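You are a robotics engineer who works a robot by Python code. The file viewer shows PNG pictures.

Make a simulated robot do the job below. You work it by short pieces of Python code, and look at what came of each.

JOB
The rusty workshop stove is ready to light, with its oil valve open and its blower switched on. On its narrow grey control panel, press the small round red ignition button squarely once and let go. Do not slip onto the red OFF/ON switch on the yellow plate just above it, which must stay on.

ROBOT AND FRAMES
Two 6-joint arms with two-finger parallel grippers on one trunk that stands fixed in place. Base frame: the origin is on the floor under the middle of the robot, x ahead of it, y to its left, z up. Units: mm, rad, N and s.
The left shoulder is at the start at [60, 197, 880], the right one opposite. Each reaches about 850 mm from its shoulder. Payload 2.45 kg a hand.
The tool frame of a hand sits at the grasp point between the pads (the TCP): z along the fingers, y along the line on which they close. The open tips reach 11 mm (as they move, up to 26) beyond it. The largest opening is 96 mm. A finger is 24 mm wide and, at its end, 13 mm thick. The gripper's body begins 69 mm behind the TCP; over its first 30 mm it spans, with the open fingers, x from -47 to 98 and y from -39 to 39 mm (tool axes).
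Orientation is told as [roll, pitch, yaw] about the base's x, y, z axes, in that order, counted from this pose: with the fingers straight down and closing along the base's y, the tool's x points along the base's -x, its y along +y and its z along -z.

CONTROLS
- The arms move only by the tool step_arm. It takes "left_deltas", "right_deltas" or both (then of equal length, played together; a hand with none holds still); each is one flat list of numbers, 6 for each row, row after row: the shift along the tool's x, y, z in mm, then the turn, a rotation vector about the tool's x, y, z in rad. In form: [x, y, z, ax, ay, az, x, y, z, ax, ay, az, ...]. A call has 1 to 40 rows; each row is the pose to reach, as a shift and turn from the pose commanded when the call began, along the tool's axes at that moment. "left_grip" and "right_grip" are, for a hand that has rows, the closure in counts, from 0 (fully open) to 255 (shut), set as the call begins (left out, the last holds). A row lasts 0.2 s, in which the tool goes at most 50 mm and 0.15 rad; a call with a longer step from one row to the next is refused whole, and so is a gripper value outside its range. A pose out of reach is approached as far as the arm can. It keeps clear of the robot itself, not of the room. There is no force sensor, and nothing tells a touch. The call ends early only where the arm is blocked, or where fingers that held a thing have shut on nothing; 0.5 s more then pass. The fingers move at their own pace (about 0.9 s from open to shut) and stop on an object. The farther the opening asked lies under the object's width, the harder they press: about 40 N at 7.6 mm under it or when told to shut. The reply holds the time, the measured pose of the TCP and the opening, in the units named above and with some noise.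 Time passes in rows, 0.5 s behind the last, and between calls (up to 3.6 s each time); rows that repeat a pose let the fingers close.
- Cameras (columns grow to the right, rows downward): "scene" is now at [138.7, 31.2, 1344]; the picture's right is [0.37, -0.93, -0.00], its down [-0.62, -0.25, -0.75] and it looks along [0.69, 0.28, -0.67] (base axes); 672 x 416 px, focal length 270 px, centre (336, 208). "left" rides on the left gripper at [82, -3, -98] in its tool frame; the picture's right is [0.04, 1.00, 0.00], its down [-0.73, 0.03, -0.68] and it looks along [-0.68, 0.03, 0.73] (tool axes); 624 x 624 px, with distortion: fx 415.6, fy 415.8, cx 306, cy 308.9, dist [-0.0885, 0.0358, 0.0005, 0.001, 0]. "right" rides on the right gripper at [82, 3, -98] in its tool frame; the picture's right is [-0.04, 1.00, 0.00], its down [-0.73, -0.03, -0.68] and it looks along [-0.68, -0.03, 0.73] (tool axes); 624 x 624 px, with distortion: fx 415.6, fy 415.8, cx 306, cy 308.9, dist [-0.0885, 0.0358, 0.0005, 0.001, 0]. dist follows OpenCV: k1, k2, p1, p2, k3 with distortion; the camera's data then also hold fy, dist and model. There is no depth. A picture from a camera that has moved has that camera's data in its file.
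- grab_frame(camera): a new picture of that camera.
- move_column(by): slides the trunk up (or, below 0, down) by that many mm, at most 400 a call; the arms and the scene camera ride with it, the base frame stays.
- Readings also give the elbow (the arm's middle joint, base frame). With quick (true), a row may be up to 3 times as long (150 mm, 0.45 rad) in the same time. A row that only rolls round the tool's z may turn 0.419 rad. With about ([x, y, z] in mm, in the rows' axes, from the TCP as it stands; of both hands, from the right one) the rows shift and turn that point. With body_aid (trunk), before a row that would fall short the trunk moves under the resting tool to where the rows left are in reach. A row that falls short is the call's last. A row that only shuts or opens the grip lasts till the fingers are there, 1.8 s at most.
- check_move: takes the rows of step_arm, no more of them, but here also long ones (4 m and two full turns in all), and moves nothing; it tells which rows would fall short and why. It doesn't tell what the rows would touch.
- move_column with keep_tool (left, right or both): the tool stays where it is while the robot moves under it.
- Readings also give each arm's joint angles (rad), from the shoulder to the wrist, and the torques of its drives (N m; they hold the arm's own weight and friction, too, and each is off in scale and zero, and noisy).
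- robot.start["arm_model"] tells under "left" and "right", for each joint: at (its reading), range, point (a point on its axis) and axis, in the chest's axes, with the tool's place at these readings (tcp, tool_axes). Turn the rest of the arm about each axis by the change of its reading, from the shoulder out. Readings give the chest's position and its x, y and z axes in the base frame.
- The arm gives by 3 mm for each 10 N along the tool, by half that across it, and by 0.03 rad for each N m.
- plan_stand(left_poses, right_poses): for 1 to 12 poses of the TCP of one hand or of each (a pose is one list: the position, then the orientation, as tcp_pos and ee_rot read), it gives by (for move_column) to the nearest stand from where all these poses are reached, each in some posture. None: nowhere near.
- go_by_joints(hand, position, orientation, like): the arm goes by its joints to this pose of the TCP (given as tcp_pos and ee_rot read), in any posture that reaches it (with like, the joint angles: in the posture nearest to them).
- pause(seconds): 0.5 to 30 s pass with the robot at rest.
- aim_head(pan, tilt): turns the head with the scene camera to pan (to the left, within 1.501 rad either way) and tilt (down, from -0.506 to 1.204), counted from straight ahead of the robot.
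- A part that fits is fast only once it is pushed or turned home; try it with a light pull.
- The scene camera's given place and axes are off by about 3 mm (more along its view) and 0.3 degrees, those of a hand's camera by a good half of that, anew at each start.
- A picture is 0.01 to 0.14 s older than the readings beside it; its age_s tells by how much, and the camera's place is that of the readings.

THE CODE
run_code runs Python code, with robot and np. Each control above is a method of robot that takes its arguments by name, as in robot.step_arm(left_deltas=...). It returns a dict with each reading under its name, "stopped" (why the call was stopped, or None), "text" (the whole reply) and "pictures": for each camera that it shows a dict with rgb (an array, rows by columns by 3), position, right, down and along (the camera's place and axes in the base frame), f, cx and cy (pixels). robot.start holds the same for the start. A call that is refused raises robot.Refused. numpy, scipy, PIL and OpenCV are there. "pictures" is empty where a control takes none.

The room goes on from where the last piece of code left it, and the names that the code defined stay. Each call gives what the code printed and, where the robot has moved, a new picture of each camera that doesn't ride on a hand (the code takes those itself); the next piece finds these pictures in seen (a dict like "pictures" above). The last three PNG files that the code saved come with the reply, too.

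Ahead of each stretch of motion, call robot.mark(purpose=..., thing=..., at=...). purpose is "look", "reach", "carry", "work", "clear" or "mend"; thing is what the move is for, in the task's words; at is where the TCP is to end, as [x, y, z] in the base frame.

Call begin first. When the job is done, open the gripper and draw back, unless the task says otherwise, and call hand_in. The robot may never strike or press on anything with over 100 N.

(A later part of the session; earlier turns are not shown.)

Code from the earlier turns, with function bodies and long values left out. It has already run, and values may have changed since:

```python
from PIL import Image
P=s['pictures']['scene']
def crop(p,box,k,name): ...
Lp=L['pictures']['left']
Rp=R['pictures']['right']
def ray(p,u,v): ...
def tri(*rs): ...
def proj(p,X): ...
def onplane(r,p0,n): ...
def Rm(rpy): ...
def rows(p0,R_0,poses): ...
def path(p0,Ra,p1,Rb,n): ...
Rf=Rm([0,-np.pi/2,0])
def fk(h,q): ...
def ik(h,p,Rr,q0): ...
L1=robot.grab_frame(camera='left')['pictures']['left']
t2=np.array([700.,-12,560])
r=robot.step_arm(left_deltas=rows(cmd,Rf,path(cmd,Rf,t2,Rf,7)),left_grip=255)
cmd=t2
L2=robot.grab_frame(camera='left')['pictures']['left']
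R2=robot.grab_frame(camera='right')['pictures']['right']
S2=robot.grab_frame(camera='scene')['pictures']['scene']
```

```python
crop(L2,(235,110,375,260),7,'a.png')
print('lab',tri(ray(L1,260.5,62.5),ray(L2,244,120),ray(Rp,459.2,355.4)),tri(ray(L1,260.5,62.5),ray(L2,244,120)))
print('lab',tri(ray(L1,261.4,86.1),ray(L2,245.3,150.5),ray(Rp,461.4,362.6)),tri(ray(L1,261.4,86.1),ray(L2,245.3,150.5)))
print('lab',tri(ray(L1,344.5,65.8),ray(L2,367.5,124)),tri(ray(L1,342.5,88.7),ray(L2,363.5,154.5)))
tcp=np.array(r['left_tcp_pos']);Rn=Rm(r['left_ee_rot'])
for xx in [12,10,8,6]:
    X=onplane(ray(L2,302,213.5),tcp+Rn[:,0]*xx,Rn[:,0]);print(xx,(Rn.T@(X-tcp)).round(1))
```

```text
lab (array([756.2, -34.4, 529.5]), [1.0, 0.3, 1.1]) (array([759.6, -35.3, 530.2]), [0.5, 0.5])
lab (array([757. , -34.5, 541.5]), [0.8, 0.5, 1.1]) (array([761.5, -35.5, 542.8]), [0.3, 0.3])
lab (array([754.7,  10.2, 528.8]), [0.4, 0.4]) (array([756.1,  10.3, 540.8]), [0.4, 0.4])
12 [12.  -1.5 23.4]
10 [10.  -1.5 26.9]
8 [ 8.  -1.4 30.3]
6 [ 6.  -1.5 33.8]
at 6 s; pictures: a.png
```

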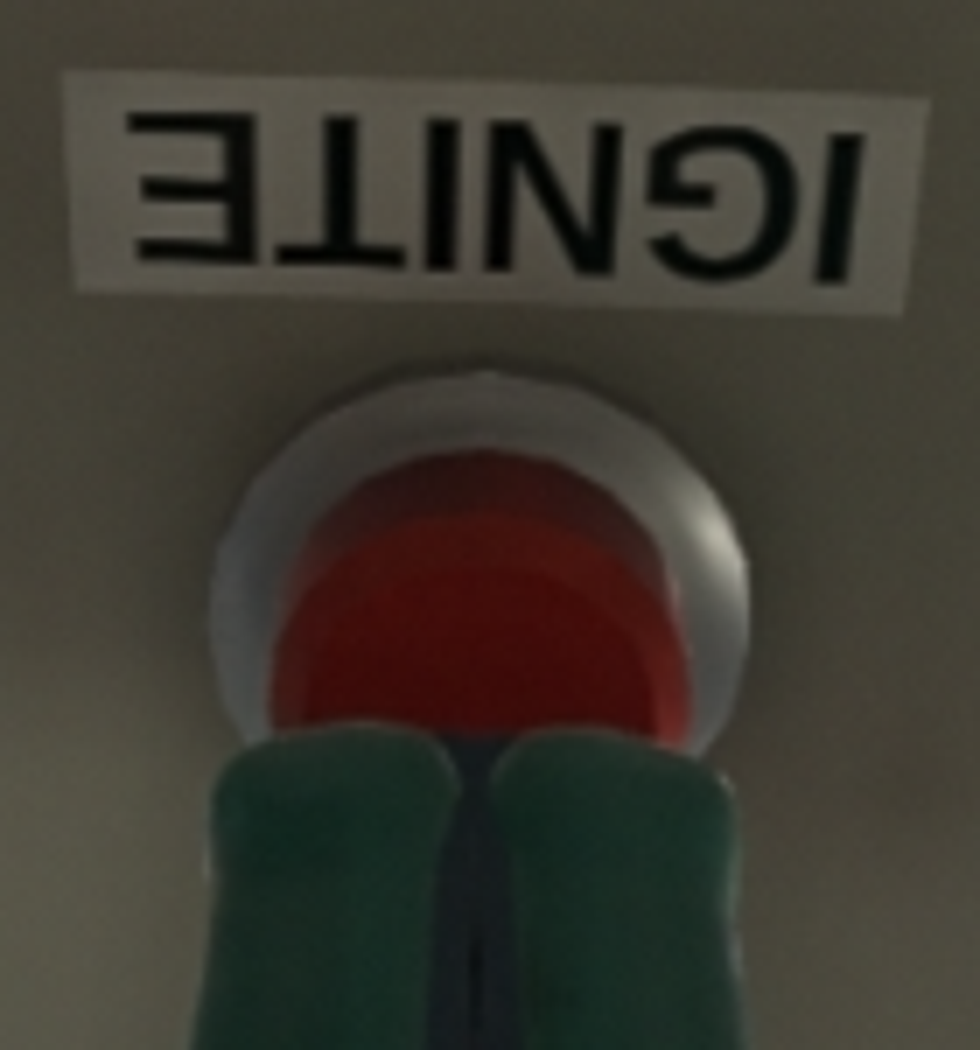

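```python
tq0=np.array(r['left_joint torques'])
t3=np.array([731.,-11.7,560])
robot.mark(purpose='work',thing='red ignition button',at=t3.tolist())
ps=[(cmd+(t3-cmd)*f,Rf) for f in [0.2,0.42,0.6,0.74,0.85,0.94,1.0]]
r=robot.step_arm(left_deltas=rows(cmd,Rf,ps));cmd=t3
print(r['stopped'],r['text']);print(np.array(r['left_joint torques'])-tq0)
L3=robot.grab_frame(camera='left')['pictures']['left'];Image.fromarray(L3['rgb']).save('a.png')
crop(L3,(225,140,385,300),6,'b.png')
R3=robot.grab_frame(camera='right')['pictures']['right'];crop(R3,(455,345,505,395),16,'c.png')
```

```text
None time_s: 8.0
left_tcp_pos: [726.6, -11.9, 559.0]
left_ee_rot: [2.546, -1.567, -2.543]
left_finger_gap: 0.0
left_joint angles: [-0.194, 1.831, 0.0, 0.93, 0.211, -1.201, -0.429]
left_joint torques: [-5.83, -20.92, 0.03, -6.63, -0.79, -0.81, -0.08]
left_elbow: [366.4, 97.5, 787.8]
right_tcp_pos: [408.7, -225.4, 795.5]
right_ee_rot: [0.002, 0.0, 0.001]
right_finger_gap: 96.3
right_joint angles: [-0.059, 0.262, 0.0, 2.087, -0.464, 0.871, 0.375]
right_joint torques: [-2.66, -10.53, -0.19, -6.53, -0.03, 0.05, 0.04]
right_elbow: [179.3, -294.2, 1178.0]
left joints allow a turn about the tool's z of: [2.443, -3.316]
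trunk travel left (down, up): [-355.0, 235.0]
chest position: [-0.6, 0.4, 878.7]
chest axes: [[1.0, -0.0001, 0.0002], [0.0001, 1.0, 0.0], [-0.0002, 0.0, 1.0]]
head pan, tilt: [0.382, 0.728]
[ 1.4  -2.21 -0.02 -2.95 -0.05  1.05 -0.02]
at 8 s; pictures: scene, a.png, b.png, c.png
```

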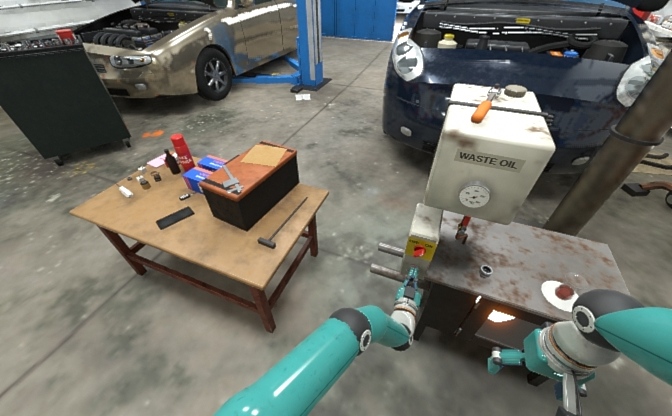

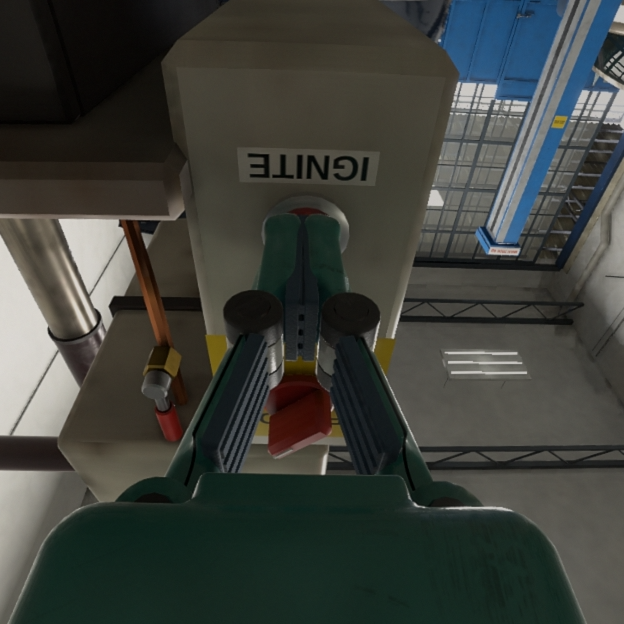

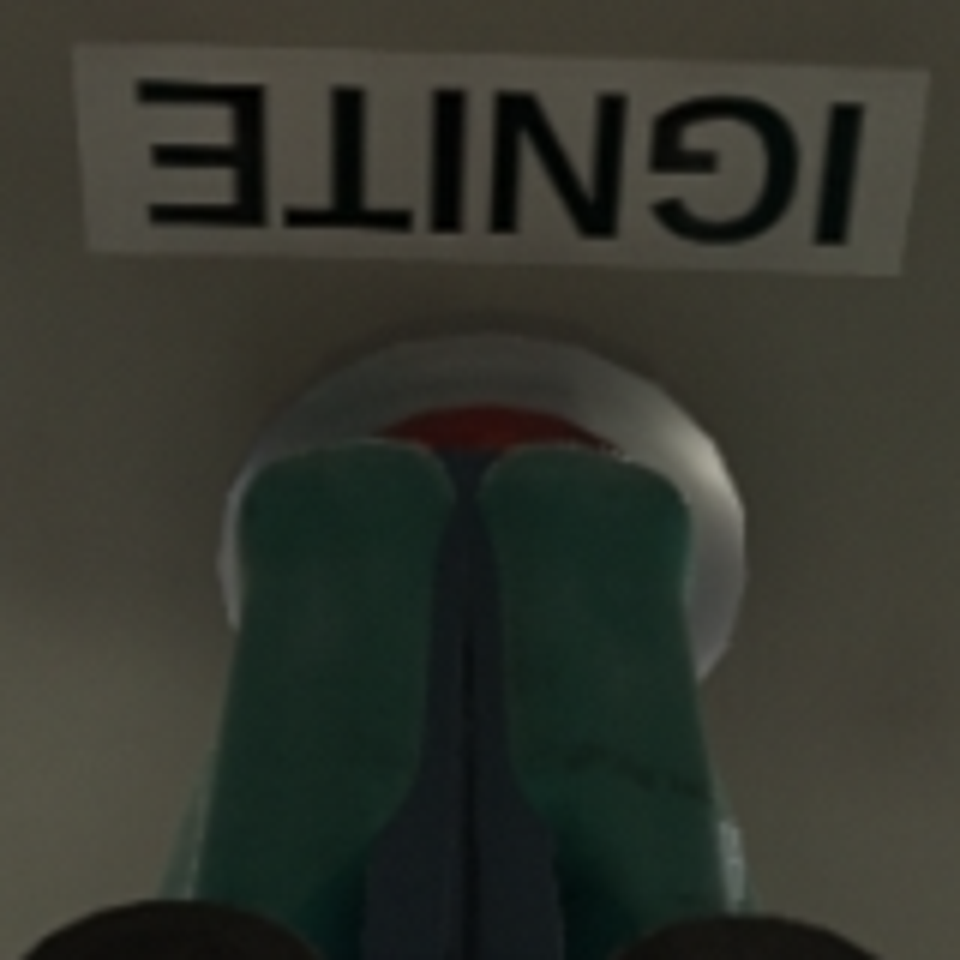

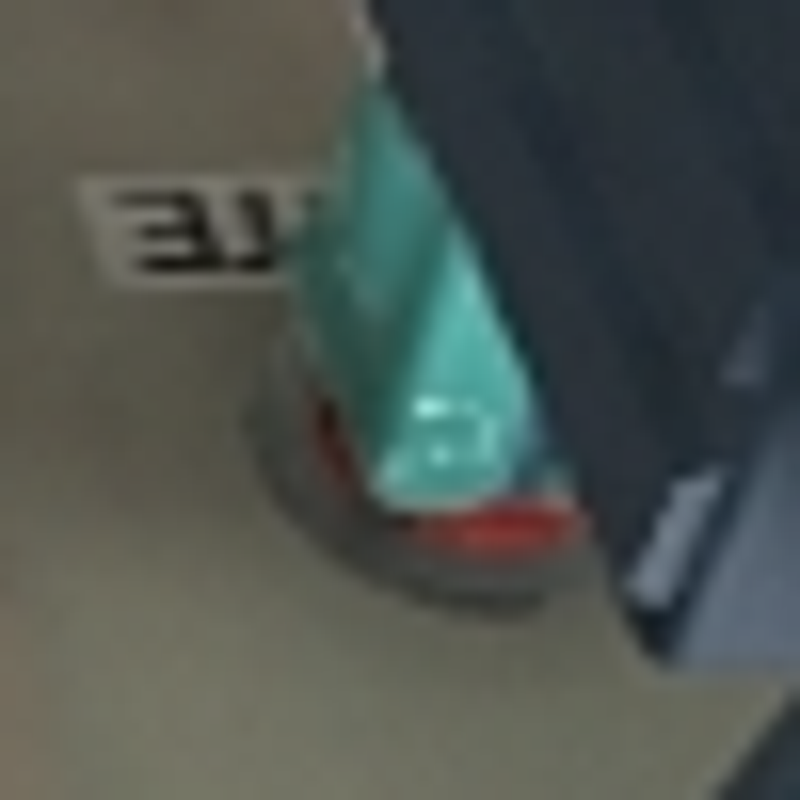

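```python
t4=np.array([700.,-11.7,560]);t5=np.array([610.,-11.7,560])
robot.mark(purpose='clear',thing='red ignition button',at=t5.tolist())
r=robot.step_arm(left_deltas=rows(cmd,Rf,[(cmd+(t4-cmd)*f,Rf) for f in [0.4,1]]));cmd=t4
print(r['stopped'],r['left_tcp_pos'])
r=robot.step_arm(left_deltas=rows(cmd,Rf,path(cmd,Rf,t5,Rf,5)),left_grip=0);cmd=t5
print(r['stopped'],r['left_tcp_pos'],r['left_finger_gap'])
L4=robot.grab_frame(camera='left')['pictures']['left'];Image.fromarray(np.hstack([L1['rgb'],L4['rgb']])).save('a.png')
R4=robot.grab_frame(camera='right')['pictures']['right'];Image.fromarray(R4['rgb']).save('b.png')
```

```text
None [699.2, -11.0, 560.5]
None [609.4, -14.1, 560.5] 95.3
at 10 s; pictures: scene, a.png, b.png
```

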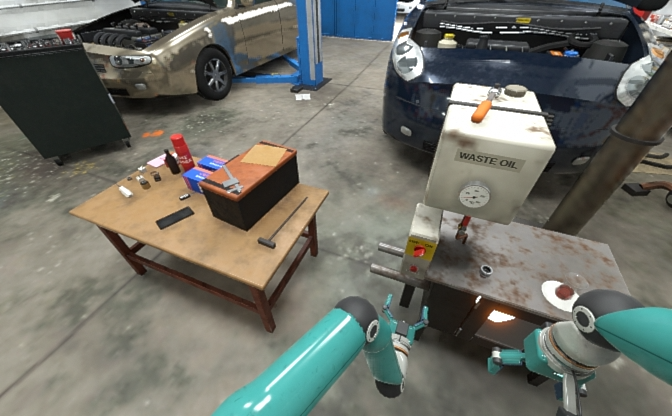

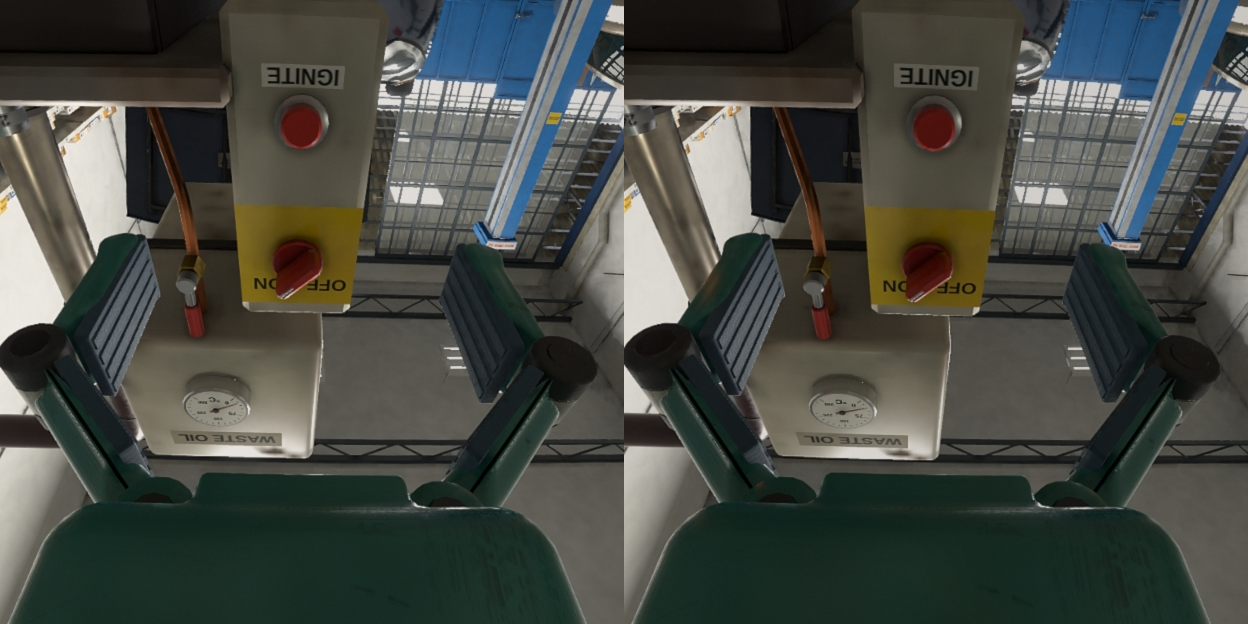

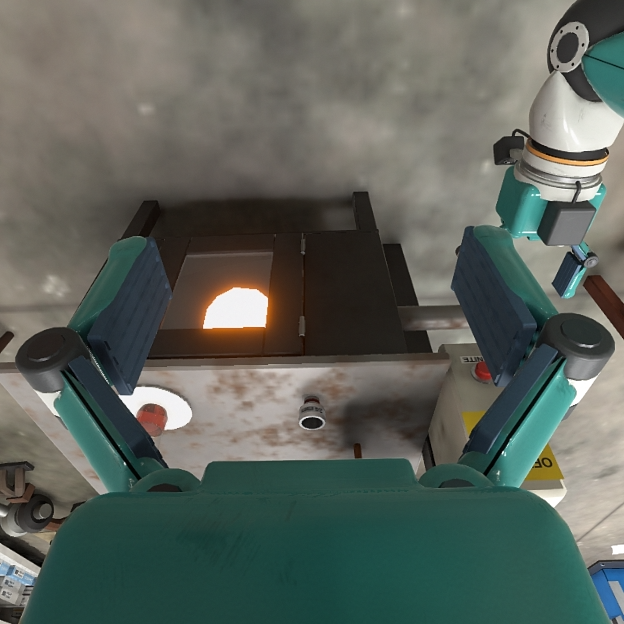

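Request:
hand_in()

```text
Handed in.
```

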